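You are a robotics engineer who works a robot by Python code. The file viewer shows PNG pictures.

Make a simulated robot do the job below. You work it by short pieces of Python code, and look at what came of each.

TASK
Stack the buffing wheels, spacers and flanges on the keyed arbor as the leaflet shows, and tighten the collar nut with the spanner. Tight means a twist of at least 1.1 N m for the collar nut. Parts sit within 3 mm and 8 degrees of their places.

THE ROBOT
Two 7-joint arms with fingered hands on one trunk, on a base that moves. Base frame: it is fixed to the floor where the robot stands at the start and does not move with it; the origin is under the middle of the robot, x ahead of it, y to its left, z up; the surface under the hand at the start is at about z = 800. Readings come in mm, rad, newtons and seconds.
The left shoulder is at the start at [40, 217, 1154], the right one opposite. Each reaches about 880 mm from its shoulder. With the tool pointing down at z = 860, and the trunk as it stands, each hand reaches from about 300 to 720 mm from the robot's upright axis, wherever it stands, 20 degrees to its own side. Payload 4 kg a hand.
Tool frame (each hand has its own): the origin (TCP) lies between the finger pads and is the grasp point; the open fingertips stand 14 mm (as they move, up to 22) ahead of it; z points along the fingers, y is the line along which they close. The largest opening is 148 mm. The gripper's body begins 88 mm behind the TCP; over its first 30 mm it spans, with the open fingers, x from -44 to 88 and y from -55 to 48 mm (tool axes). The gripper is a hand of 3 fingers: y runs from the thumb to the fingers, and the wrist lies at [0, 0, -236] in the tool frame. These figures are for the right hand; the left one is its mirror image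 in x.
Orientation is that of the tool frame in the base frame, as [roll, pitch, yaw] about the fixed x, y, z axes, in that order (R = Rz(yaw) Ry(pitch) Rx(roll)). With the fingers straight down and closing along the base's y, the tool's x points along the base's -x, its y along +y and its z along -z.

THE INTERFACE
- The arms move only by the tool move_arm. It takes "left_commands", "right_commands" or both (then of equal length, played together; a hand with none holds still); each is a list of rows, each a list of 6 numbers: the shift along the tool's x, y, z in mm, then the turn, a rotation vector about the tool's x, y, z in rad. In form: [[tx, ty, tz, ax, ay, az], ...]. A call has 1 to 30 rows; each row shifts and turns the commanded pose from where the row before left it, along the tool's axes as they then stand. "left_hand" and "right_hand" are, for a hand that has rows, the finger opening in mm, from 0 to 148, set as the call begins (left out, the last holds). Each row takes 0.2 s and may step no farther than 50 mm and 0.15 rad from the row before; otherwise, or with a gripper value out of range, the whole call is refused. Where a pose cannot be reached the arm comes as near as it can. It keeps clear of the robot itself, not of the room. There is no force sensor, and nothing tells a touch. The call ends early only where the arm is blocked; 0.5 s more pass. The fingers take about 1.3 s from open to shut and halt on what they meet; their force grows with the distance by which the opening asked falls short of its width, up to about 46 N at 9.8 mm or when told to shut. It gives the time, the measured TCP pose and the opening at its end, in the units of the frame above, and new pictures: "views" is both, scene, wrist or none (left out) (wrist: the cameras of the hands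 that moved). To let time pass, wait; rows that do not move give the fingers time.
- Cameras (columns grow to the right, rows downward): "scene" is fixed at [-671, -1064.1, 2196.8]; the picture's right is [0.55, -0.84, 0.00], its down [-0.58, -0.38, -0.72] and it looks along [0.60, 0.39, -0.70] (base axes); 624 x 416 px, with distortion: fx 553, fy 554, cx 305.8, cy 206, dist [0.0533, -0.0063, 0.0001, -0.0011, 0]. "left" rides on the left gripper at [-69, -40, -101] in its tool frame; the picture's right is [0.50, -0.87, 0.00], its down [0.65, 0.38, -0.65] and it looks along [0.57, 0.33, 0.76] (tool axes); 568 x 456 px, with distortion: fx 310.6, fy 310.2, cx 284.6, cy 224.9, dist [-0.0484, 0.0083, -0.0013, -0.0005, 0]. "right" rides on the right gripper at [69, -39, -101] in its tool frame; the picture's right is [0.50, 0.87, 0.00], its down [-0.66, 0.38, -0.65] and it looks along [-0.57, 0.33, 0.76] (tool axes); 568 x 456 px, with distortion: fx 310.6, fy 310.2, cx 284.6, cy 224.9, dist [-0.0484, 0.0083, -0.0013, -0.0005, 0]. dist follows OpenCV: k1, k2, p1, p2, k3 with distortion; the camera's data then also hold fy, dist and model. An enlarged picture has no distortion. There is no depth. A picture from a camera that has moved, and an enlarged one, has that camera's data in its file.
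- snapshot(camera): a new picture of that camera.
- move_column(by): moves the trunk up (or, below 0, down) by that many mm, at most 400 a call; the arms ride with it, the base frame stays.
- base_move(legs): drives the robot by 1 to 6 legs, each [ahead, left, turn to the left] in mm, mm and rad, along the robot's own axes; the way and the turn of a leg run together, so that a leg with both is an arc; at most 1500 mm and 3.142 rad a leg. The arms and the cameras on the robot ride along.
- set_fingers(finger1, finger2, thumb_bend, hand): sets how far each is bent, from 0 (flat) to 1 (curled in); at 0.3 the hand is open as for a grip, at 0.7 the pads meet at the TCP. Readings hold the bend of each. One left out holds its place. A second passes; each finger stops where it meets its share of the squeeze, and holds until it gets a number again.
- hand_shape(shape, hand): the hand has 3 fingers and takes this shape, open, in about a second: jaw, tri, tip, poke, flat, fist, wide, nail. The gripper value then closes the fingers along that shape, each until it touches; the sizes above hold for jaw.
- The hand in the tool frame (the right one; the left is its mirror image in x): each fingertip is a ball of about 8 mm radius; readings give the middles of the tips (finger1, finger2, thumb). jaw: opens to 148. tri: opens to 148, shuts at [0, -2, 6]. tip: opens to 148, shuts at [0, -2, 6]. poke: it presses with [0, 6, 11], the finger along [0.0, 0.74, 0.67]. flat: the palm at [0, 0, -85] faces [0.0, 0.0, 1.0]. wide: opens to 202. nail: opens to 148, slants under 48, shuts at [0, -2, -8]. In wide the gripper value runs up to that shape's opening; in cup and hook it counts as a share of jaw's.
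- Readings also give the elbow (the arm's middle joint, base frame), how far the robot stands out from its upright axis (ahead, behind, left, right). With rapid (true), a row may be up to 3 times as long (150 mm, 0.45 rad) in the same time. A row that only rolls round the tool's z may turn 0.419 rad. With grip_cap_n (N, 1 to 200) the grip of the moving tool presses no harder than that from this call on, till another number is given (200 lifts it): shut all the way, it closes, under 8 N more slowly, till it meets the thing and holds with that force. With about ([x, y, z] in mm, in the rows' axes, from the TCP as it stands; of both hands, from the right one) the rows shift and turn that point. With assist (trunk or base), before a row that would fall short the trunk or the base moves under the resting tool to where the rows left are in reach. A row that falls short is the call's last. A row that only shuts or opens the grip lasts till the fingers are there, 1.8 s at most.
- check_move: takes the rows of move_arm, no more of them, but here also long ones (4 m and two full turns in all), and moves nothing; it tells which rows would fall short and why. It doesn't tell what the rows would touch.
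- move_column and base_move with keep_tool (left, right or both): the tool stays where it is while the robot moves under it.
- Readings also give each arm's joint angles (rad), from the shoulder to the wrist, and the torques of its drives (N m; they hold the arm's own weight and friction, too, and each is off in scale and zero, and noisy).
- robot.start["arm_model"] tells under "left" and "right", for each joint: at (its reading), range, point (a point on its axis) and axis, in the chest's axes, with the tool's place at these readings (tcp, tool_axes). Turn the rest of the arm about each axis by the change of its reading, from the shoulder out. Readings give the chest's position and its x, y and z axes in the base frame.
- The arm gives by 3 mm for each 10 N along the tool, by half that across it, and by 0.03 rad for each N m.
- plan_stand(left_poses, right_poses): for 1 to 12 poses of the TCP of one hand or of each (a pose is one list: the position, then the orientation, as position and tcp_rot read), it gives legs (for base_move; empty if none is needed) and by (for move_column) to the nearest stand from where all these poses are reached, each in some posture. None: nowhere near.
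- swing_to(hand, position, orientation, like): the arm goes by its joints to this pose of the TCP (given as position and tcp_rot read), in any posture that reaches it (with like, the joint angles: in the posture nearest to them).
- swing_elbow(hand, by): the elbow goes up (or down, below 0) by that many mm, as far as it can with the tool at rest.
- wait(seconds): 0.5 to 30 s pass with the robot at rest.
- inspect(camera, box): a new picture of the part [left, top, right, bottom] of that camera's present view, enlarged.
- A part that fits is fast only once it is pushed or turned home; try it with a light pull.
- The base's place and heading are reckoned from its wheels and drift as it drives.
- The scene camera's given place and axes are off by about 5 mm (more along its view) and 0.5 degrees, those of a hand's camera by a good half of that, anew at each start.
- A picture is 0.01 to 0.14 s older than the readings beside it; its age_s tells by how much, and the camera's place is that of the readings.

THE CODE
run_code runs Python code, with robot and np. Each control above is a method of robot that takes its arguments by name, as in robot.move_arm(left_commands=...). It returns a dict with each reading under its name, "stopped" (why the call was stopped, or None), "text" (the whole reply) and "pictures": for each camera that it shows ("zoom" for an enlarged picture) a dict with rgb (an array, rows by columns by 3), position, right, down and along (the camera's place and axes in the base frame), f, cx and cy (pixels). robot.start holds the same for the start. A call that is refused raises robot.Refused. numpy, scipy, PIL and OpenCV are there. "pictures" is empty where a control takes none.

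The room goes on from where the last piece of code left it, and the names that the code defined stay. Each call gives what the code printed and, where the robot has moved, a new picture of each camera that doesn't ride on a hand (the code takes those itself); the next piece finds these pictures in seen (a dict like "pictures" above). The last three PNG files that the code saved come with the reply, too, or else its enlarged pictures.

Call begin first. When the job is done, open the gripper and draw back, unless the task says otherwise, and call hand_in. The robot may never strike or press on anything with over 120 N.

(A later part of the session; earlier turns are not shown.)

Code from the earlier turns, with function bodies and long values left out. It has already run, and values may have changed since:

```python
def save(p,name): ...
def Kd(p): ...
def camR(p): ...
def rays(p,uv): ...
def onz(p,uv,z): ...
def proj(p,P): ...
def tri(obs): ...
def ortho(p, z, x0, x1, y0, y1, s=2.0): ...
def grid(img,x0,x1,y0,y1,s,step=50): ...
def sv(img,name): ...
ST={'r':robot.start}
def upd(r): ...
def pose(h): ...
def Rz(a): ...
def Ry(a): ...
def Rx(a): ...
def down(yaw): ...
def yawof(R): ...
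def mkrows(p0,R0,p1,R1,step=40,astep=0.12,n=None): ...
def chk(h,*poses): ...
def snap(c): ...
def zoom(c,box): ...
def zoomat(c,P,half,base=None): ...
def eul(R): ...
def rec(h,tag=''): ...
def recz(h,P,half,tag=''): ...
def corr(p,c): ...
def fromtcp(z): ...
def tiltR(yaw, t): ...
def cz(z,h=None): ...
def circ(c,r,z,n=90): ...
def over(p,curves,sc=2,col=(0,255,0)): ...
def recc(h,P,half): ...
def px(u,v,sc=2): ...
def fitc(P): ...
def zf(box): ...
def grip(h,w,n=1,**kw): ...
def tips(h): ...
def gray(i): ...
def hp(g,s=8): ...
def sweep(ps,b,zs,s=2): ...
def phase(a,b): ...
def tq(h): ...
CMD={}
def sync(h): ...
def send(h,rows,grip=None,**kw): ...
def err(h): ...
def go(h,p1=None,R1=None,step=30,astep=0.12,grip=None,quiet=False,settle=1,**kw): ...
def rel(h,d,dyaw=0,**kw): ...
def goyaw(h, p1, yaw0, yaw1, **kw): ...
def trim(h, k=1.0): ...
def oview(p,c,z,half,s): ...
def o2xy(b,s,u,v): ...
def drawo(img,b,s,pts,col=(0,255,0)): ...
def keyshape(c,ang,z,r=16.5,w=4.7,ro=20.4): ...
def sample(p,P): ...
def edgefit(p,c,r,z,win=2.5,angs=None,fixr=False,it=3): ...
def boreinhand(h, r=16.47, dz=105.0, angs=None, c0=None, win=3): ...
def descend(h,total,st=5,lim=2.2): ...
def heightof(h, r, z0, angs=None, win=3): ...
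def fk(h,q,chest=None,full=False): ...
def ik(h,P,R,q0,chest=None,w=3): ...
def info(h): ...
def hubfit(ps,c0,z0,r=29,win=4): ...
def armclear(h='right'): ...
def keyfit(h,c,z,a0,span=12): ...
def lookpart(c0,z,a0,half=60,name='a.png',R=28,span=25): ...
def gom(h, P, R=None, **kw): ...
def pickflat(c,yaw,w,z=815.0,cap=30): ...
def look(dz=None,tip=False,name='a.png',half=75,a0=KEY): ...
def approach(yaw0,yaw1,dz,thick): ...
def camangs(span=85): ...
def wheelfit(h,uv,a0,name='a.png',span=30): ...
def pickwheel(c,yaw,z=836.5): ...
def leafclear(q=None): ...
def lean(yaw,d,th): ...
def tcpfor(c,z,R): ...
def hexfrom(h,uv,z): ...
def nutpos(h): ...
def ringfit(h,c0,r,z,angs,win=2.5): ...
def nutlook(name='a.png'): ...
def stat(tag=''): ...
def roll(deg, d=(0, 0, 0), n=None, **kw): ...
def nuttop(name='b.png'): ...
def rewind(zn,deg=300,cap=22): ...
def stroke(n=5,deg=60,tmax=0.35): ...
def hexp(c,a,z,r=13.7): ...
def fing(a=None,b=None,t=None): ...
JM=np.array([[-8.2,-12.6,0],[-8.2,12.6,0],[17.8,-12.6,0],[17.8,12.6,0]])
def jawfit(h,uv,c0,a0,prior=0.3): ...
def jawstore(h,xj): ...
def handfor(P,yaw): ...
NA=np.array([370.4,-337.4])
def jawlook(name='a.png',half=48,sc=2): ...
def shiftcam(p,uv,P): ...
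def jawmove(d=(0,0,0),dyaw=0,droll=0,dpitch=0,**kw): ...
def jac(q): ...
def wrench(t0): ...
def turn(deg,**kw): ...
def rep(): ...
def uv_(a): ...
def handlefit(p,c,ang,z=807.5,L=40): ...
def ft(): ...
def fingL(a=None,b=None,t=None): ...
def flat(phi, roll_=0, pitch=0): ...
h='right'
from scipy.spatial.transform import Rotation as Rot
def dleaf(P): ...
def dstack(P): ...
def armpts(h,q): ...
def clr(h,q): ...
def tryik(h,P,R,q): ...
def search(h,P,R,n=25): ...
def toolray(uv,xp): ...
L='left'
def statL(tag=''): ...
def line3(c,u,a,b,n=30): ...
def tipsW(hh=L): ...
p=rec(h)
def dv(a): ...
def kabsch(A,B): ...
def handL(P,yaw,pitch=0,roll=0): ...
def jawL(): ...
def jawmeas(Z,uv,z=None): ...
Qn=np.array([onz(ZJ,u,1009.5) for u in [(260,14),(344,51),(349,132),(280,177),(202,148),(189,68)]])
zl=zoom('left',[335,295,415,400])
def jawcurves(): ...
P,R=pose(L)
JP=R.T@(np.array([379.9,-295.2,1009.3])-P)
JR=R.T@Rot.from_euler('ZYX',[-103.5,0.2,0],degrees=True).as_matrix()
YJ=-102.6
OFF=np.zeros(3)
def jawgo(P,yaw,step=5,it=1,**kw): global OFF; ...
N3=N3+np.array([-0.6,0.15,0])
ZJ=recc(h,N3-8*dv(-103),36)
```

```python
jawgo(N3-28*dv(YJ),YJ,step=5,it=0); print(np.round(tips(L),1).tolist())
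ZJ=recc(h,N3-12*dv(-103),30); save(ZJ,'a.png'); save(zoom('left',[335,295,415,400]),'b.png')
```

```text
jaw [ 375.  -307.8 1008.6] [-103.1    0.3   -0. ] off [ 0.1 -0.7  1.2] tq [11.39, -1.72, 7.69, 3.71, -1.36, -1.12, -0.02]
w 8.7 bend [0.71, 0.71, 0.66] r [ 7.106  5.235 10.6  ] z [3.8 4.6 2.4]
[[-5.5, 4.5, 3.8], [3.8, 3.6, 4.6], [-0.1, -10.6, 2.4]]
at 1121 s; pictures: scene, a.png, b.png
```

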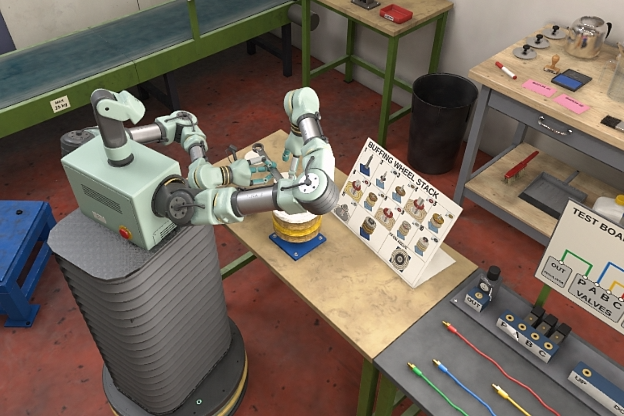

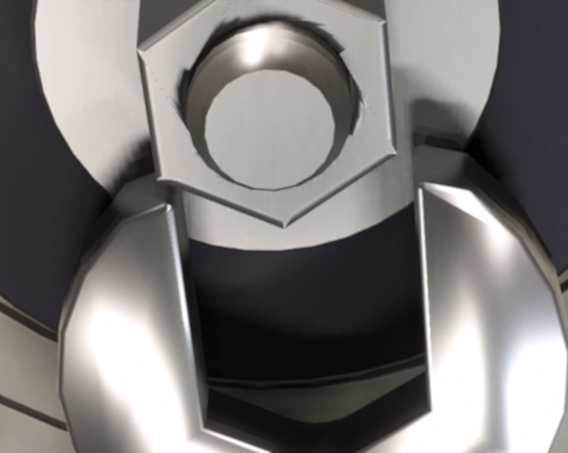

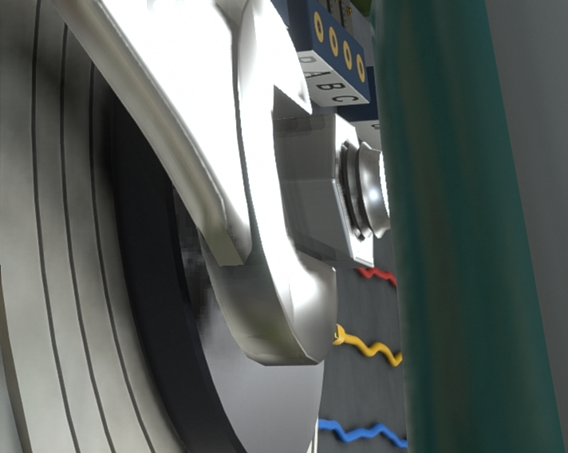

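```python
def jacL(q):
    P,R=fk(L,q)[:2]; J=np.zeros((6,7))
    for i in range(7):
        q2=np.array(q,float); q2[i]+=1e-4; P2,R2=fk(L,q2)[:2]
        J[:3,i]=(P2-P)/1e-4/1000; J[3:,i]=Rot.from_matrix(R2@R.T).as_rotvec()/1e-4
    return J
def tqL(n=3):
    T=[np.array(ST['r']['left_joint torques'])]
    for i in range(n-1):
        r=robot.snapshot(camera='scene')
        if 'left_joint torques' in r: T.append(np.array(r['left_joint torques']))
    return np.mean(T,0)
SIGL=np.array([0.5,0.5,0.4,0.45,0.08,0.1,0.06])
def wrenchL(t0,t=None):
    # force the hand exerts on the world (base axes, N) and moment at the TCP
    t=np.array(ST['r']['left_joint torques']) if t is None else t
    J=jacL(np.array(ST['r']['left_joint angles'])); A=np.vstack([J.T/SIGL[:,None],np.diag([0,0,0,1/.2,1/.2,1/.2])])
    w=np.linalg.lstsq(A,np.r_[(t-t0)/SIGL,np.zeros(6)],rcond=None)[0]
    r=(pose(L)[0][:2]-NA[:2])/1000; T=r[0]*w[1]-r[1]*w[0]+w[5]
    return w,-T
T0=np.array([11.2,-1.9,7.85,3.4,-1.34,-1.15,0.01])
c0,_=jawL(); lat=dv(YJ+90)
cur=c0+1.6*lat-np.array([0,0,0.6]); print('from',np.round(c0,1),'to',np.round(cur,1))
base=CMD[L][0]+1.6*lat-np.array([0,0,0.6]); Rh=CMD[L][1]
for s in [2,4,5.5,7,8.5,10]:
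    go(L,base+s*dv(YJ),Rh,step=3,quiet=True); w,T=wrenchL(T0); c,e=jawL()
    print(s,'along %.1f lat %.1f z %.1f'%((c-c0)@dv(YJ),(c-c0)@lat,c[2]),'F along %.1f lat %.1f z %.1f'%(w[:3]@dv(YJ),w[:3]@lat,w[2]))
    if w[:3]@dv(YJ)>4: break
ZJ=recc(h,N3-12*dv(-103),30); save(ZJ,'a.png')
```

```text
from [ 375.  -307.8 1008.6] to [ 376.5 -308.2 1008. ]
2 along 3.4 lat 1.8 z 1007.9 F along -0.2 lat -0.7 z -0.3
4 along 5.2 lat 3.0 z 1008.6 F along 3.4 lat -0.6 z 0.2
5.5 along 5.3 lat 3.3 z 1008.4 F along 5.0 lat -0.8 z -0.3
at 1124 s; pictures: scene, a.png
```

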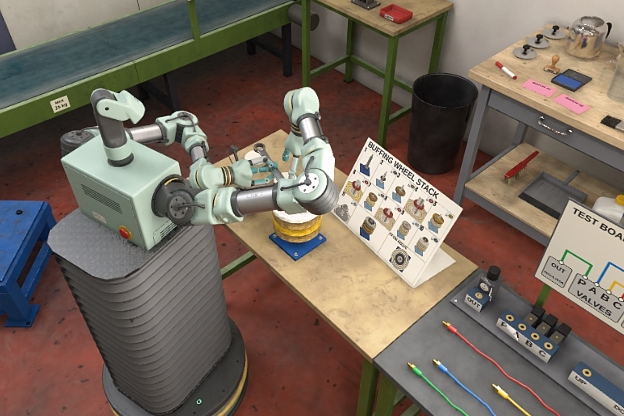

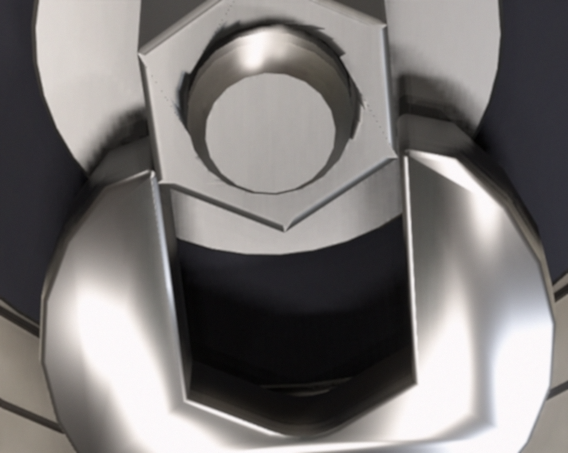

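```python
def rp(tag):
    w,T=wrenchL(T0); c,e=jawL()
    print(tag,'along %.1f lat %.1f z %.1f yaw %.1f'%((c-c0)@dv(YJ),(c-c0)@lat,c[2],e[0]),'F along %.1f lat %.1f z %.1f  T %.2f'%(w[:3]@dv(YJ),w[:3]@lat,w[2],T)); return w,T
for l in [0.7,1.4,2.1]:
    go(L,base+5.0*dv(YJ)+l*lat,Rh,step=3,quiet=True); w,T=rp(l)
    if w[:3]@dv(YJ)<2.0: break
LAT=l
ZJ=recc(h,N3-12*dv(-103),30); save(ZJ,'a.png')
```

```text
0.7 along 5.3 lat 3.4 z 1008.4 yaw -102.9 F along 5.2 lat -1.1 z -0.0  T -0.01
1.4 along 4.6 lat 4.0 z 1006.2 yaw -102.8 F along 4.8 lat 0.0 z -0.5  T 0.27
2.1 along 5.0 lat 5.6 z 1007.6 yaw -102.8 F along 5.9 lat 0.2 z -0.0  T 0.25
at 1125 s; pictures: scene, a.png
```

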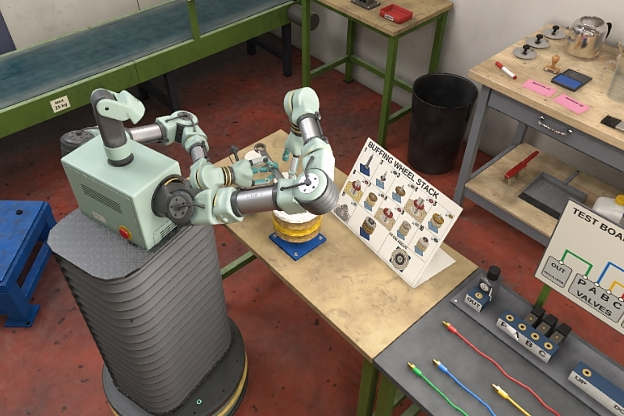

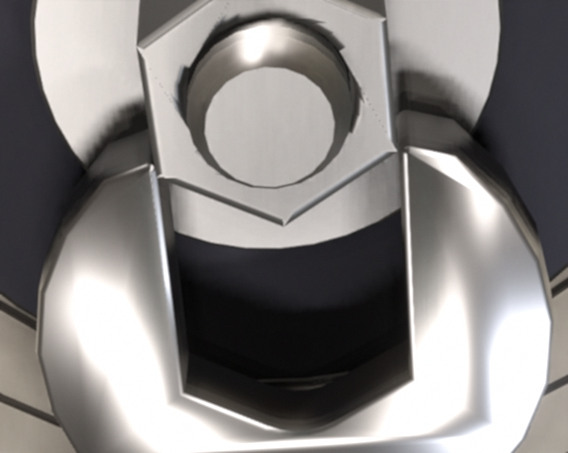

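```python
NC=np.array([370.8,-337.0,1007.6]); U=dv(YJ); V=dv(YJ+90)
go(L,base+0.5*U+0.5*lat,Rh,step=3,quiet=True); rp('back')
jawgo(NC-31*U+4.5*V,YJ-10,step=4,it=1,astep=0.04)
ZJ=recc(h,N3-12*dv(-103),32); save(ZJ,'a.png'); save(zoom('left',[335,295,415,400]),'b.png')
```

```text
back along 2.8 lat 2.1 z 1007.5 yaw -103.0 F along -1.6 lat -1.1 z -0.3  T -0.25
jaw [ 383.3 -308.2 1008.1] [-112.7    0.1   -0.1] off [ 0.7 -0.3  0.7] tq [12.2, 0.7, 8.15, 2.75, -1.36, -1.09, 0.07]
at 1129 s; pictures: scene, a.png, b.png
```

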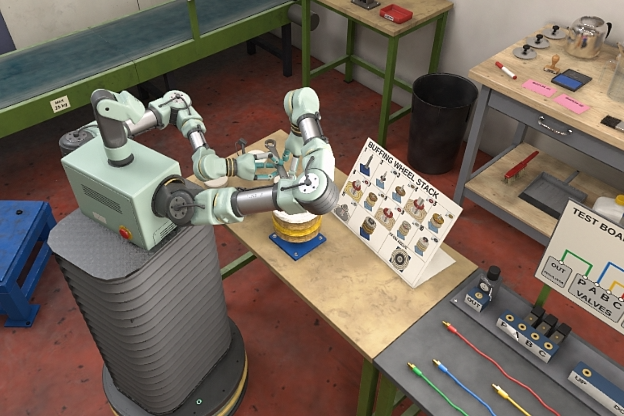

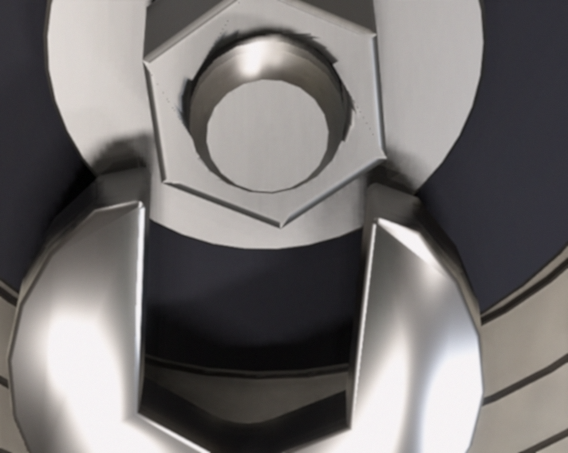

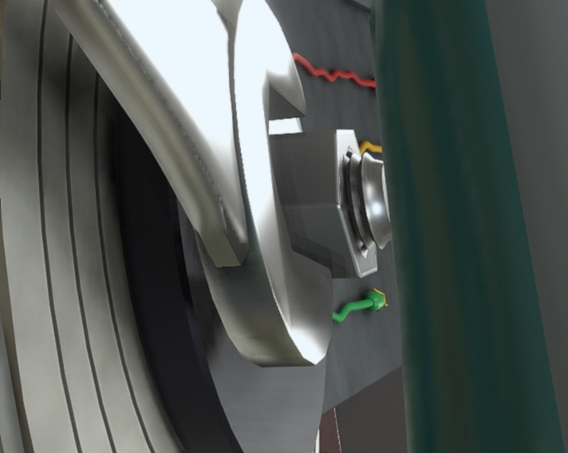

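```python
def nutframe(Z,cl,cr,pts,z):
    a=onz(Z,cl,1009.5); b=onz(Z,cr,1009.5); v=(a-b)[:2]; W=np.linalg.norm(v); v=v/W; u=np.array([v[1],-v[0]]); c=(a+b)[:2]/2+6.93*u
    print('nut c',np.round(c,1),'W %.1f'%W,'axis %.1f'%np.degrees(np.arctan2(u[1],u[0])))
    for p_ in pts:
        X=onz(Z,p_,z)[:2]-c; print('  u %.1f v %.1f'%(X@u,X@v))
    return c
cN=nutframe(ZJ,(163,182),(386,157),[(140,203),(378,220),(137,412),(350,429)],1007.3)
cj,yj=jawmeas(ZJ,[(350,429),(137,412),(378,220),(140,203)],1007.3)
T0=np.array(ST['r']['left_joint torques']); c0,_=jawL(); base=CMD[L][0].copy(); Rh=CMD[L][1].copy()
```

```text
nut c [ 370.8 -337.4] W 23.6 axis -102.3
  u -10.2 v 14.9
  u -15.4 v -10.4
  u -36.7 v 19.2
  u -42.0 v -5.0
meas [ 382.8 -308.5 1007.3] yaw -113.5 w [24.84 25.79 27.19 26.8 ] model [ 383.3 -308.2 1008.1] [-112.7    0.1   -0.1]
at 1129 s; pictures: none, as the robot has not moved
```

```python
def jmove(d,dyaw=0,step=3,tag=''):
    # shift the commanded jaw point by d (base axes) and turn about it
    Pc,Rc=CMD[L]; J=Pc+Rc@JP; Rn=Rz(np.radians(dyaw))@Rc if False else Rot.from_euler('z',dyaw,degrees=True).as_matrix()@Rc
    go(L,J+np.array(d)-Rn@JP,Rn,step=step,astep=0.025,quiet=True); return rp(tag)
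jmove(5.8*U,tag='in')
jmove(-4.2*V,tag='side')
Z=recc(h,N3-12*dv(-103),32); save(Z,'a.png')
w,T=jmove(3.5*U-1.0*V,3,tag='in2')
Z=recc(h,N3-12*dv(-103),32); save(Z,'b.png')
```

```text
in along 3.2 lat -1.0 z 1008.3 yaw -112.7 F along 2.6 lat 2.1 z -0.1  T 0.19
side along 5.5 lat -5.1 z 1007.7 yaw -112.6 F along 1.0 lat -1.1 z -0.0  T -0.39
in2 along 7.8 lat -6.6 z 1009.7 yaw -109.7 F along 5.0 lat -2.7 z -0.8  T -0.41
Traceback (most recent call last):
  File "code183", line 9, in <module>
    Z=recc(h,N3-12*dv(-103),32); save(Z,'b.png')
  File "code12", line 14, in recc
    def recc(h,P,half): return cz(recz(h,P,half))
                                  ~~~~^^^^^^^^^^
  File "code6", line 5, in recz
    b=snap(h); z=zoomat(h,P,half,b); pp,R=pose(h); z['tcp']=pp;z['R']=R;z['h']=h;z['tag']=tag; Z.append(z); return z
                                                                                               ^^^^^^^^
AttributeError: 'dict' object has no attribute 'append'
at 1131 s; pictures: scene, a.png
```

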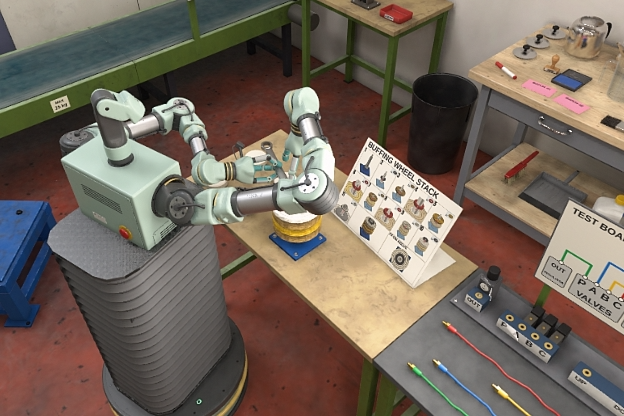

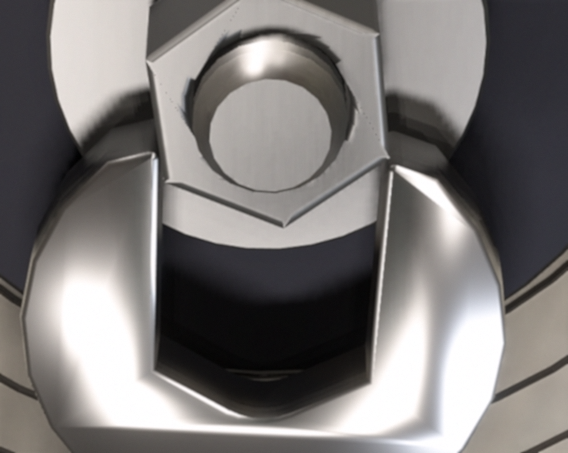

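```python
Z=[]
zz=recc(h,N3-12*dv(-103),32); save(zz,'a.png'); save(zoom('left',[335,295,415,400]),'b.png')
r=robot.wait(seconds=0.5); upd(r); rp('now')
```

```text
now along 7.8 lat -6.6 z 1009.7 yaw -109.7 F along 4.5 lat -2.4 z -0.4  T -0.29
at 1132 s; pictures: scene, a.png, b.png
```

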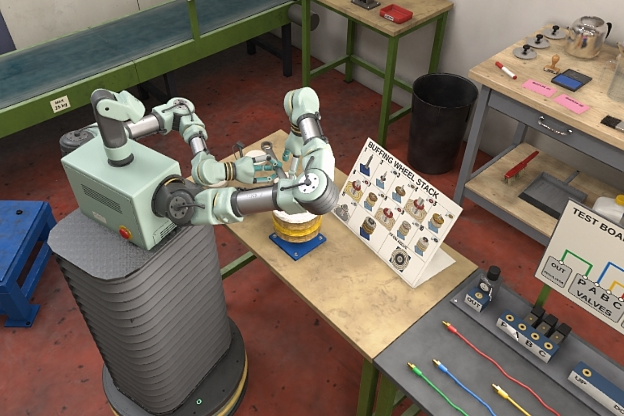

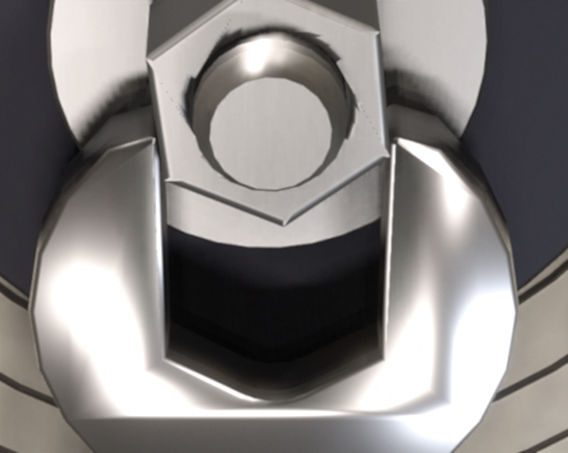

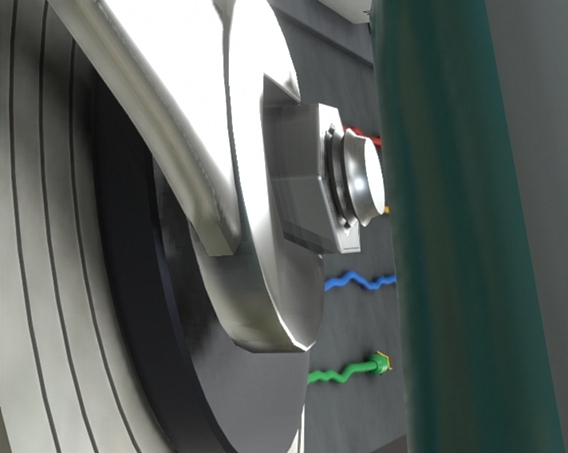

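```python
w,T=jmove(0.5*U-0.3*V+[0,0,-1],4,tag='turn')
w,T=jmove(2*U,3.5,tag='turn')
for k in range(7):
    w,T=jmove(3*U,0,tag='in')
    if w[:3]@U>6: break
zz=recc(h,N3-4*dv(-103),34); save(zz,'a.png'); save(zoom('left',[335,295,415,400]),'b.png'); print(np.round(tips(L),1).tolist())
```

```text
turn along 7.4 lat -8.7 z 1007.9 yaw -105.8 F along 3.4 lat -4.0 z -0.1  T -0.87
turn along 11.6 lat -6.8 z 1006.9 yaw -102.5 F along 1.8 lat -6.5 z 1.0  T -1.28
in along 13.9 lat -7.8 z 1008.3 yaw -102.5 F along 3.6 lat -6.0 z 0.1  T -1.15
in along 16.7 lat -8.4 z 1008.2 yaw -102.5 F along 4.1 lat -5.9 z 0.4  T -1.07
in along 18.7 lat -8.2 z 1008.3 yaw -102.5 F along 4.4 lat -6.1 z 0.2  T -1.08
in along 21.5 lat -6.3 z 1007.7 yaw -102.5 F along 5.1 lat -5.7 z 0.4  T -1.02
in along 26.1 lat -7.2 z 1008.7 yaw -102.5 F along 4.5 lat -6.8 z 0.2  T -1.14
in along 26.9 lat -7.1 z 1008.2 yaw -102.5 F along 4.5 lat -6.0 z 0.3  T -1.09
in along 30.5 lat -6.9 z 1007.9 yaw -102.5 F along 5.3 lat -5.4 z 0.1  T -0.87
w 8.7 bend [0.71, 0.71, 0.66] r [ 6.748  6.86  10.6  ] z [5.3 5.1 2.4]
[[-5.2, 4.3, 5.3], [4.1, 5.5, 5.1], [-0.1, -10.6, 2.4]]
at 1139 s; pictures: scene, a.png, b.png
```

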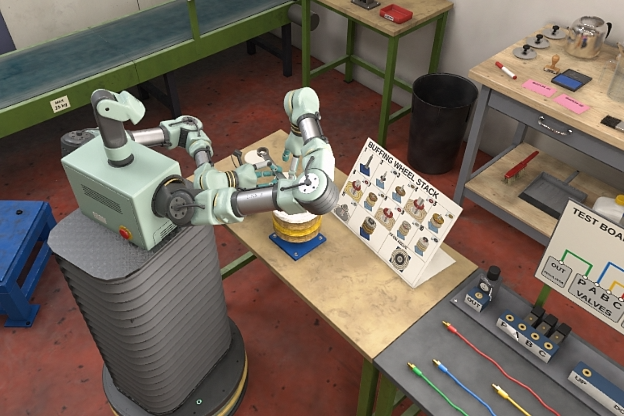

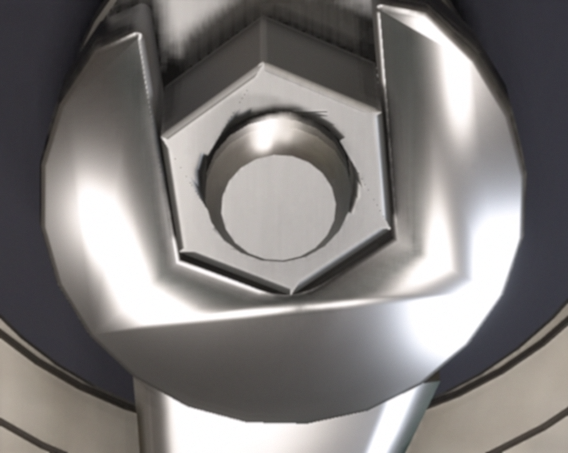

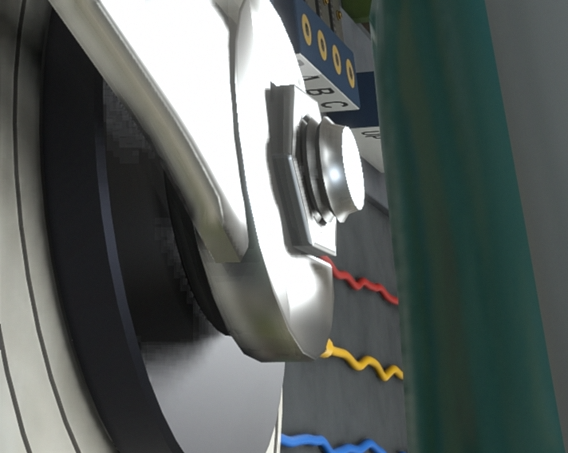

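```python
LOG=[]
def turnL(deg):
    Pc,Rc=CMD[L]; Q=Rot.from_euler('z',-deg,degrees=True).as_matrix(); C=np.array([370.8,-337.2,0])
    go(L,C+Q@(Pc-C),Q@Rc,step=3,astep=0.02,quiet=True)
    ts=[np.array(ST['r']['left_joint torques'])]
    for i in range(2):
        r=robot.wait(seconds=0.5); upd(r); ts.append(np.array(r['left_joint torques']))
    t=np.mean(ts,0); P,R=pose(L); Pc,Rc=CMD[L]
    th=np.degrees(np.arctan2(P[1]+337.2,P[0]-370.8)); thc=np.degrees(np.arctan2(Pc[1]+337.2,Pc[0]-370.8))
    LOG.append(dict(t=t,P=P,R=R,Pc=Pc.copy(),Rc=Rc.copy(),q=np.array(ST['r']['left_joint angles']),th=th,thc=thc))
    w,T=wrenchL(LOG[0]['t'],t); rad=dv(th); tan=dv(th-90)
    print('thc %.1f th %.1f lag %.1f mm | Ftan %.1f Frad %.1f Fz %.1f T %.2f |'%(thc,th,(Pc-P)@tan,w[:3]@tan,w[:3]@rad,w[2],T),np.round(t,2),ST['r']['left_fingertips'])
    return T
PIN0=zoom('left',[190,120,400,290])
turnL(1.0)
for k in range(5):
    T=turnL(1.5)
    if T>1.0: break
zz=recc(h,N3,26); save(zz,'a.png'); PIN1=zoom('left',[190,120,400,290]); sv(np.hstack([PIN0['rgb'],PIN1['rgb']]),'b.png')
```

```text
thc 62.8 th 63.2 lag 0.9 mm | Ftan 0.0 Frad 0.0 Fz 0.0 T -0.00 | [10.83 -4.75  7.93  4.21 -1.23 -0.39 -0.07] [[-5.3, 3.7, 5.7], [3.7, 5.5, 4.9], [-0.1, -10.6, 2.4]]
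thc 61.3 th 61.7 lag 1.0 mm | Ftan 4.1 Frad 0.7 Fz -1.2 T 0.58 | [10.81 -3.27  7.94  3.02 -1.18 -0.4  -0.07] [[-5.1, 3.4, 5.3], [3.7, 5.5, 4.9], [-0.1, -10.6, 2.4]]
thc 59.8 th 61.7 lag 4.3 mm | Ftan 11.9 Frad -1.1 Fz -2.7 T 1.55 | [11.21 -2.77  7.96  0.92 -1.26 -0.32 -0.06] [[-5.1, 3.4, 5.3], [3.7, 5.5, 4.9], [-0.1, -10.6, 2.4]]
at 1144 s; pictures: scene, a.png, b.png
```

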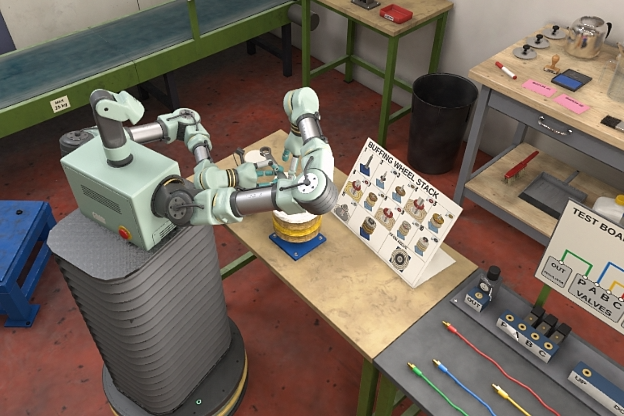

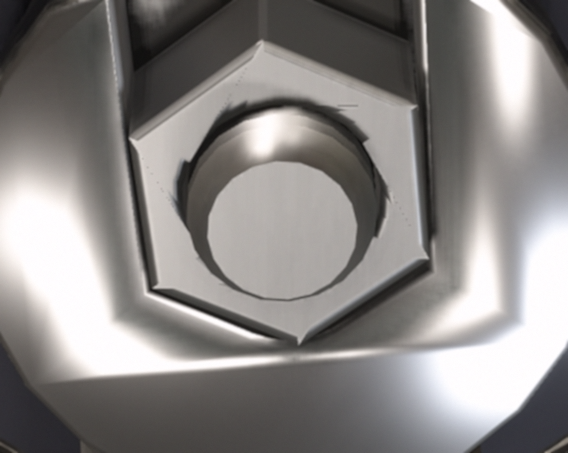

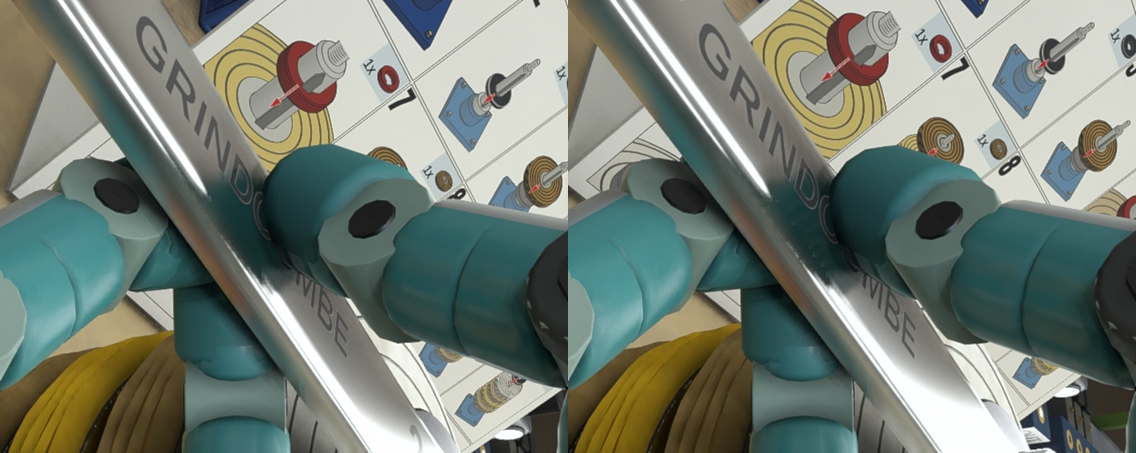

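```python
ims=[]
for k in range(4):
    T=turnL(1.0)
    ims.append(recc(h,N3,26))
    if T>2.45: break
sv(np.hstack([i['rgb'] for i in ims[-3:]]),'a.png'); PIN1=zoom('left',[190,120,400,290]); sv(np.hstack([PIN0['rgb'],PIN1['rgb']]),'b.png')
```

```text
thc 58.8 th 61.5 lag 6.0 mm | Ftan 15.7 Frad -3.5 Fz -3.1 T 2.12 | [11.42 -3.14  8.23  0.43 -1.39 -0.04 -0.11] [[-5.1, 3.4, 5.3], [3.7, 5.5, 4.9], [-0.1, -10.6, 2.4]]
thc 57.8 th 60.8 lag 6.6 mm | Ftan 18.2 Frad -2.8 Fz -3.3 T 2.39 | [11.59 -2.47  8.6  -0.49 -1.34 -0.19 -0.11] [[-5.1, 3.4, 5.3], [3.7, 5.5, 4.9], [-0.1, -10.6, 2.4]]
thc 56.8 th 59.8 lag 6.7 mm | Ftan 19.6 Frad -2.9 Fz -3.5 T 2.64 | [11.51 -2.22  8.6  -0.8  -1.43 -0.19 -0.12] [[-5.1, 3.4, 5.3], [3.7, 5.5, 4.9], [-0.1, -10.6, 2.4]]
at 1149 s; pictures: scene, a.png, b.png
```

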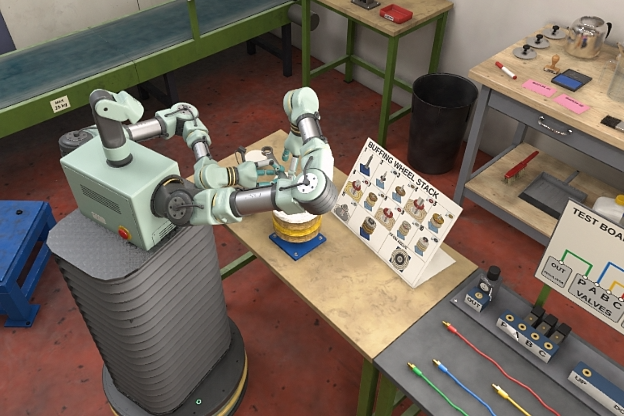

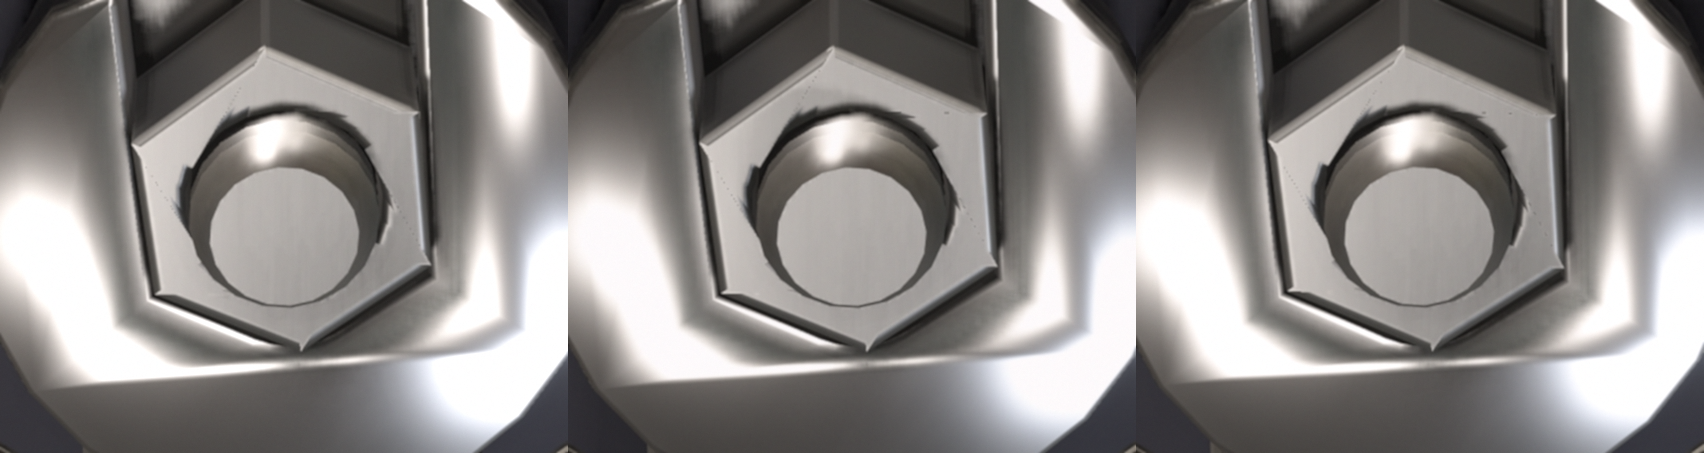

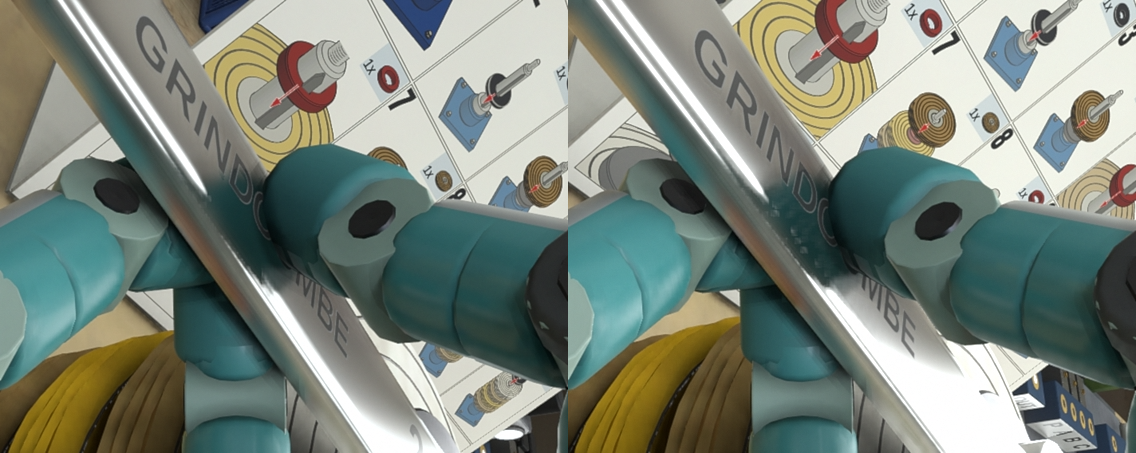

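```python
turnL(-2.5); turnL(-1.8)
U2=dv(YJ-1.6)
T0=np.array(ST['r']['left_joint torques']); c0,_=jawL()
for k in range(4):
    w,T=jmove(-4*U2,0,tag='out')
    if abs(w[:3]@U)>14: break
zz=recc(h,N3-8*U,34); save(zz,'a.png')
```

```text
thc 59.3 th 60.7 lag 3.2 mm | Ftan 4.6 Frad 0.6 Fz -0.8 T 0.59 | [10.92 -3.42  8.17  2.76 -1.26 -0.5  -0.03] [[-5.2, 3.7, 5.2], [3.7, 5.5, 4.9], [-0.1, -10.6, 2.4]]
thc 61.1 th 62.0 lag 2.0 mm | Ftan -0.9 Frad 2.3 Fz 0.4 T -0.18 | [10.77 -3.8   8.15  3.89 -1.19 -0.75 -0.04] [[-5.2, 3.7, 5.2], [3.7, 5.5, 4.9], [-0.1, -10.6, 2.4]]
out along -2.2 lat 0.5 z 1006.0 yaw -105.1 F along -4.0 lat 0.5 z 0.1  T -0.18
out along -5.6 lat -1.0 z 1006.1 yaw -105.1 F along -4.4 lat 2.1 z -0.2  T 0.24
out along -10.8 lat 0.9 z 1006.6 yaw -105.0 F along -6.0 lat -0.9 z 0.1  T -0.28
out along -13.7 lat 0.9 z 1006.1 yaw -105.1 F along -4.1 lat 0.4 z 0.0  T 0.01
at 1156 s; pictures: scene, a.png
```

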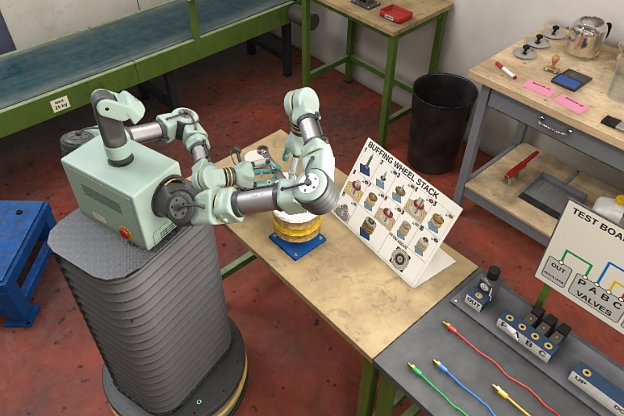

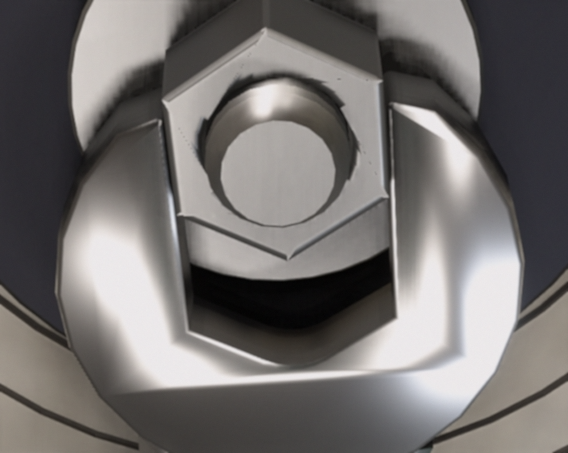

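```python
for k in range(2): w,T=jmove(-9*U2,0,step=4,tag='out')
jmove(np.array([0,0,24.]),0,step=8,tag='up')
REAL=LOG[:6]; LOG=[]
Q=Rot.from_euler('z',1.0,degrees=True).as_matrix(); C=np.array([370.8,-337.2,0])
go(L,C+Q@(REAL[0]['P']-C)+[0,0,24],Q@REAL[0]['R'],step=8,quiet=True)
for d in [1.0,1.5,1.0,1.0,1.0]: turnL(d)
for a,b in [(0,0),(1,1),(2,1),(3,1),(4,2),(5,3)]:
    J=jacL(REAL[a]['q']); A=np.vstack([J.T/SIGL[:,None],np.diag([0,0,0,1/.2,1/.2,1/.2])])
    w=np.linalg.lstsq(A,np.r_[(REAL[a]['t']-LOG[b]['t'])/SIGL,np.zeros(6)],rcond=None)[0]
    r_=(REAL[a]['P'][:2]-C[:2])/1000; print(round(REAL[a]['th'],1),round(LOG[b]['th'],1),'T %.2f'%-(r_[0]*w[1]-r_[1]*w[0]+w[5]),np.round(w[:3],1),np.round(REAL[a]['q']-LOG[b]['q'],2))
```

```text
out along -24.0 lat 0.4 z 1008.1 yaw -105.1 F along -4.1 lat 1.0 z 0.4  T 0.05
out along -32.4 lat 2.3 z 1007.7 yaw -105.0 F along -4.1 lat 0.5 z 0.3  T 0.07
up along -32.9 lat 1.8 z 1029.0 yaw -105.0 F along -3.4 lat 1.5 z 0.6  T 0.08
thc 63.2 th 63.8 lag 1.4 mm | Ftan 0.0 Frad 0.0 Fz 0.0 T -0.00 | [10.89 -2.29  8.02  2.96 -1.3  -1.26  0.01] [[-5.2, 3.7, 5.2], [3.7, 5.5, 4.9], [-0.1, -10.6, 2.4]]
thc 61.7 th 62.4 lag 1.7 mm | Ftan 2.1 Frad 0.1 Fz -0.3 T 0.39 | [11.31 -1.44  7.98  2.72 -1.35 -1.17 -0.01] [[-5.2, 3.7, 5.2], [3.7, 5.5, 4.9], [-0.1, -10.6, 2.4]]
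thc 60.7 th 60.6 lag -0.1 mm | Ftan 3.5 Frad 0.1 Fz -0.3 T 0.58 | [11.3  -1.09  8.32  2.34 -1.35 -1.15  0.02] [[-5.2, 3.7, 5.2], [3.7, 5.5, 4.9], [-0.1, -10.6, 2.4]]
thc 59.7 th 59.7 lag 0.2 mm | Ftan 3.7 Frad 0.2 Fz -0.3 T 0.64 | [11.44 -0.96  8.36  2.34 -1.32 -1.14 -0.03] [[-5.2, 3.7, 5.2], [3.7, 5.5, 4.9], [-0.1, -10.6, 2.4]]
thc 58.7 th 59.0 lag 0.8 mm | Ftan 4.2 Frad 0.1 Fz -0.5 T 0.74 | [11.55 -0.88  8.17  2.24 -1.34 -1.09 -0.02] [[-5.2, 3.7, 5.2], [3.7, 5.5, 4.9], [-0.1, -10.6, 2.4]]
63.2 63.8 T 0.16 [-2.  -4.7 -0.3] [-0.03 -0.   -0.05 -0.03 -0.07  0.03  0.  ]
61.7 62.4 T 0.34 [ 0.  -5.1 -1.3] [-0.04 -0.   -0.05 -0.03 -0.07  0.02  0.01]
61.7 62.4 T 1.29 [  6.  -10.1  -2.9] [-0.02  0.01 -0.07 -0.03 -0.1   0.08  0.  ]
61.5 62.4 T 1.85 [  8.2 -14.   -3.3] [-0.    0.01 -0.08 -0.03 -0.11  0.11 -0.  ]
60.8 60.6 T 1.92 [  9.3 -14.   -3.6] [-0.    0.01 -0.07 -0.03 -0.09  0.11 -0.01]
59.8 59.7 T 2.10 [ 10.1 -14.8  -3.9] [-0.01  0.01 -0.07 -0.03 -0.1   0.1   0.  ]
at 1169 s; pictures: scene
```

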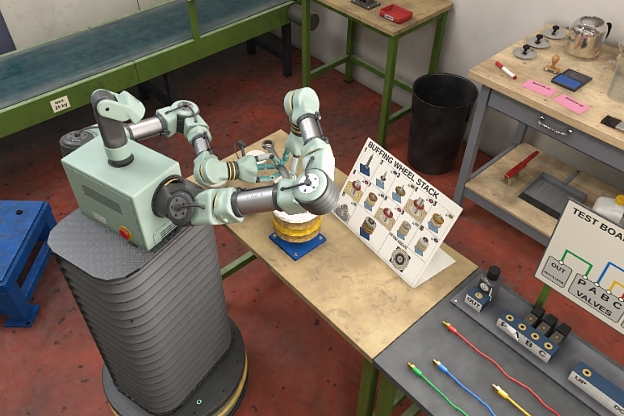

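```python
jmove(-75*U2+np.array([0,0,5.]),0,step=15,tag='away')
# spanner frame in the left tool frame: s along handle to the open end, n its upper normal
P,R=pose(L); Rw=R@JR; s_w=Rw@dv(-15.5); n_w=Rw[:,2]; SL=R.T@np.c_[s_w,np.cross(n_w,s_w),n_w]; print(np.round(SL,3))
CL=JP-5*SL[:,2]-121*SL[:,0]; print('CoM in left tool',np.round(CL,1))
def spR(ang,tilt):  # open end toward ang, the side at ang+90 raised by tilt
    return Rot.from_euler('ZX',[ang,tilt],degrees=True).as_matrix()
CH=np.array([510,-10,930.]); RS=spR(165,22)
RLh=RS@SL.T; PLh=CH-RLh@CL
RRh=flat(75,0,22+15); PRh=CH+28*RS[:,0]-RRh@np.array([0,-4,6.])
print(np.round(PLh,1),np.round(RLh[:,2],2),np.round(PRh,1))
q=np.array(ST['r']['left_joint angles'])
seqL=[(np.array([540,-30,1020.]),flat(-50,0,8)),(np.array([530,0,1000.]),flat(-80,0,0)),(PLh+[0,0,40],RLh),(PLh,RLh)]
for P,R in seqL: q=tryik(L,P,R,q)
c=chk(L,*seqL)
q=np.array(ST['r']['right_joint angles'])
PD=np.array([235,-608,825.])
seqR=[(np.array([440,-250,1120.]),down(100)),(np.array([470,-130,1080.]),down(165)),(PRh-70*RRh[:,2]+[0,0,30],RRh),(PRh,RRh),(np.array([470,-120,1090.]),flat(60,0,55)),(np.array([400,-340,1100.]),flat(20,0,60)),(np.array([300,-580,1080.]),flat(-14,0,65)),(PD,flat(-14,0,70))]
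for P,R in seqR: q=tryik(h,P,R,q)
c=chk(h,*seqR)
```

```text
away along -76.8 lat 1.9 z 1033.8 yaw -108.0 F along -4.2 lat 3.0 z 0.0  T 0.79
[[ 0.999 -0.024  0.026]
 [ 0.021 -0.204 -0.979]
 [ 0.029  0.979 -0.204]]
CoM in left tool [ 5.  -2.2  2.8]
[515.5  -9.1 927.2] [-0.28 -0.94  0.18] [481.1  -9.7 930.4]
l [ 540.  -30. 1020.] [ 1.44  0.66 -1.78  2.13 -0.08 -0.73 -1.25] 0.0 elb [ 343.  418. 1112.] {'stack': 313, 'leaf': 449, 'z': 1032}
l [ 530.    0. 1000.] [ 1.33  0.74 -1.72  1.69  0.23  0.56 -2.36] 0.0 elb [ 322.  439. 1084.] {'stack': 368, 'leaf': 481, 'z': 1000}
l [515.  -9. 967.] [ 1.26  0.43 -1.8   1.04 -0.21  1.58 -2.55] 0.0 elb [ 366.  342. 1048.] {'stack': 364, 'leaf': 455, 'z': 925}
l [515.  -9. 927.] [ 1.2   0.37 -1.83  0.9  -0.25  1.69 -2.64] 0.0 elb [ 365.  321. 1024.] {'stack': 364, 'leaf': 447, 'z': 885}
every row is in reach
left fingertips at the last pose, as now bent (base frame): [[519.0, -18.0, 924.0], [511.0, -15.0, 923.0], [516.0, -12.0, 939.0]]
r [ 440. -250. 1120.] [ 2.32  0.79 -2.01  1.82 -1.67  1.92  0.13] 0.0 elb [ 252. -456. 1339.] {'stack': 212, 'leaf': 319, 'z': 1158}
r [ 470. -130. 1080.] [ 2.2   0.49 -1.98  1.74 -1.56  1.69 -0.73] 0.0 elb [ 320. -364. 1345.] {'stack': 232, 'leaf': 359, 'z': 1158}
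r [ 467.  -64. 1003.] [ 1.94  0.85 -2.12  2.1  -1.23  0.37 -0.52] 0.0 elb [ 288. -475. 1237.] {'stack': 136, 'leaf': 307, 'z': 1055}
r [481. -10. 930.] [ 1.78  0.66 -2.17  2.01 -1.7   0.18 -0.01] 0.0 elb [ 342. -420. 1205.] {'stack': 108, 'leaf': 287, 'z': 983}
r [ 470. -120. 1090.] [ 2.16  0.87 -1.92  2.09 -1.53  1.03 -0.16] 0.0 elb [ 260. -477. 1294.] {'stack': 202, 'leaf': 346, 'z': 1158}
r [ 400. -340. 1100.] [ 2.32  1.41 -1.82  2.29 -1.94  1.7   0.03] 0.0 elb [ 109. -573. 1212.] {'stack': 161, 'leaf': 332, 'z': 1158}
r [ 300. -580. 1080.] [ 2.34  1.84 -1.63  2.02 -2.55  2.4  -0.53] 0.0 elb [  -7. -577. 1110.] {'stack': 244, 'leaf': 337, 'z': 1110}
r [ 235. -608.  825.] [ 2.19  2.22 -2.14  2.   -2.43  1.58 -0.36] 0.0 elb [-114. -522. 1028.] {'stack': 230, 'leaf': 256, 'z': 907}
right hand would fall short: row 4 (row 4: the arm would meet the other arm; short by 34.0 mm and 0.0 rad; another posture of the arm reaches the last pose; with assist the robot looks for a place from which the rows are in reach)
right fingertips at the last pose, as now bent (base frame): [[181.0, -667.0, 808.0], [216.0, -530.0, 807.0], [311.0, -627.0, 850.0]]
at 1170 s; pictures: scene
```

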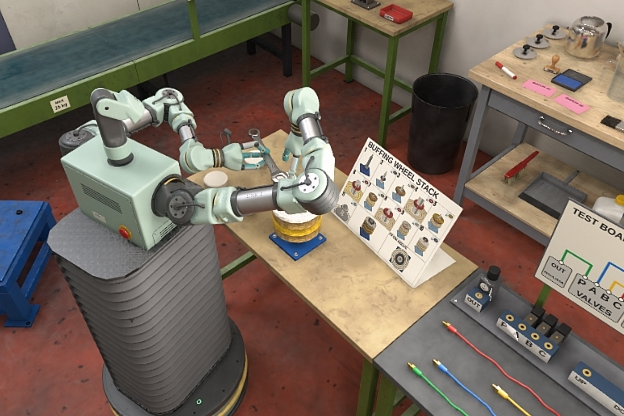

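```python
for P,R in seqL:
    go(L,P,R,step=20,astep=0.06,quiet=True); statL()
print(np.round(tips(L),1).tolist())
PIN1=zoom('left',[190,120,400,290]); sv(np.hstack([PIN0['rgb'],PIN1['rgb']]),'b.png')
fing(0.68,0.68,0.52)
c=chk(h,*seqR[:4])
```

```text
L [ 539.2  -29.4 1019.5] cmd [ 540.  -30. 1020.] phi -50.1 pitch 8.3 xz -0.1 q [ 1.63  0.62 -2.04  2.15 -0.24 -0.82 -0.92] elb [ 355.  404. 1166.] {'stack': 315, 'leaf': 453, 'z': 1033}
 L [529.9   0.8 999.1] cmd [ 530.    0. 1000.] phi -80.2 pitch 0.0 xz -0.3 q [ 0.81  0.63 -0.89  1.7  -1.06  0.74 -1.41] elb [275. 413. 963.] {'stack': 370, 'leaf': 485, 'z': 958}
 L [514.8  -7.1 966.5] cmd [515.5  -9.1 967.2] phi -107.0 pitch -10.2 xz 1.0 q [ 0.91  0.37 -0.95  1.06 -1.    1.66 -2.13] elb [326. 325. 957.] {'stack': 367, 'leaf': 459, 'z': 926}
 L [515.7  -7.3 927. ] cmd [515.5  -9.1 927.2] phi -107.0 pitch -10.2 xz 1.0 q [ 0.89  0.34 -0.98  0.92 -1.03  1.75 -2.27] elb [324. 314. 951.] {'stack': 367, 'leaf': 451, 'z': 887}
w 8.9 bend [0.71, 0.71, 0.66] r [ 6.382  6.629 10.6  ] z [5.2 4.9 2.4]
[[-5.2, 3.7, 5.2], [3.7, 5.5, 4.9], [-0.1, -10.6, 2.4]]
[[44.8, 26.1, 11.4], [-44.7, 26.3, 11.8], [-0.3, -64.0, 10.0]] [0.45, 0.45, 0.35]
every row is in reach
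right fingertips at the last pose, as now bent (base frame): [[525.0, -28.0, 902.0], [439.0, -4.0, 902.0], [496.0, 35.0, 975.0]]
at 1180 s; pictures: scene, b.png
```

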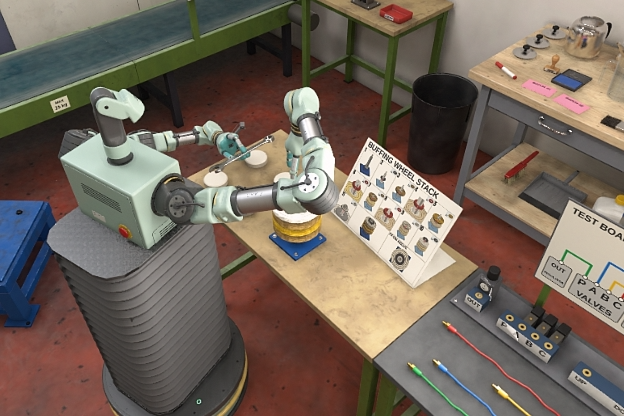

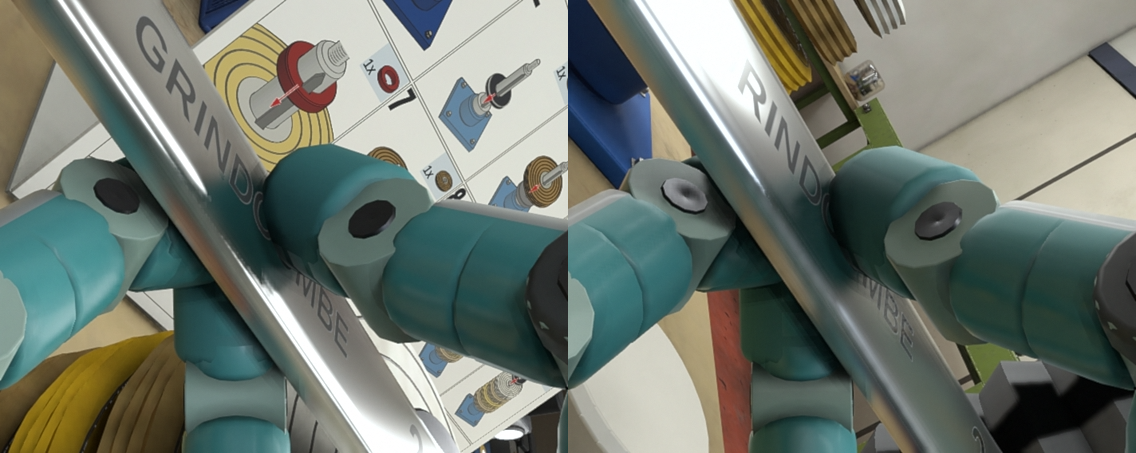

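```python
fing(0.68,0.68,0.52)
for P,R in seqR[:3]:
    go(h,P,R,step=30,astep=0.1,quiet=True); print(np.round(pose(h)[0],1),clr(h,np.array(ST['r']['right_joint angles'])),ST['r']['right_joint angles'])
fing(0.68,0.68,0.52)
def spW():
    P,R=pose(L); return P+R@CL, R@SL
Cw,Sw=spW(); print(np.round(Cw,1))
PRh=Cw+29*Sw[:,0]-RRh@np.array([0,-8,6.])
go(h,PRh-50*RRh[:,2],RRh,step=12,quiet=True); print(np.round(pose(h)[0],1),clr(h,np.array(ST['r']['right_joint angles'])),ST['r']['right_joint angles'])
def hcurves():
    Cw,Sw=spW(); return [line3(Cw+a*Sw[:,1]+b*Sw[:,2],Sw[:,0],-60,70) for a,b in [(-11.5,3),(11.5,3),(11.5,-3)]]
p=rec(h); sv(over(p,hcurves(),2),'a.png'); save(snap('left'),'b.png'); save(zoom('scene',[190,110,300,200]),'c.png')
c=chk(h,(PRh,RRh))
```

```text
[[15.5, 9.3, 7.5], [-14.3, 8.9, 6.8], [-0.7, -41.9, 6.4]] [0.64, 0.64, 0.52]
[ 440.1 -250.3 1119.6] {'stack': 215, 'leaf': 324, 'z': 1159} [2.278, 0.808, -1.922, 1.838, -1.721, 1.988, 0.127]
[ 469.9 -131.2 1080. ] {'stack': 233, 'leaf': 364, 'z': 1161} [2.126, 0.524, -1.862, 1.766, -1.667, 1.796, -0.716]
[ 465.5  -63.6 1002.6] {'stack': 127, 'leaf': 305, 'z': 1057} [1.494, 0.932, -1.492, 2.121, -1.655, 0.806, -0.403]
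[[10.2, 6.0, 6.5], [-10.2, 5.6, 6.1], [-0.1, -41.2, 6.0]] [0.68, 0.68, 0.52]
[510.   -8.1 929.1]
[468.  -46.4 957.5] {'stack': 91, 'leaf': 288, 'z': 1013} [1.405, 0.88, -1.548, 2.1, -1.775, 0.71, -0.339]
Traceback (most recent call last):
  File "code192", line 12, in <module>
    p=rec(h); sv(over(p,hcurves(),2),'a.png'); save(snap('left'),'b.png'); save(zoom('scene',[190,110,300,200]),'c.png')
  File "code5", line 6, in rec
    p=snap(h); pp,R=pose(h); p['tcp']=pp;p['R']=R;p['h']=h;p['tag']=tag; V.append(p); return p
                                                                         ^^^^^^^^
AttributeError: 'numpy.ndarray' object has no attribute 'append'
at 1194 s; pictures: scene
```

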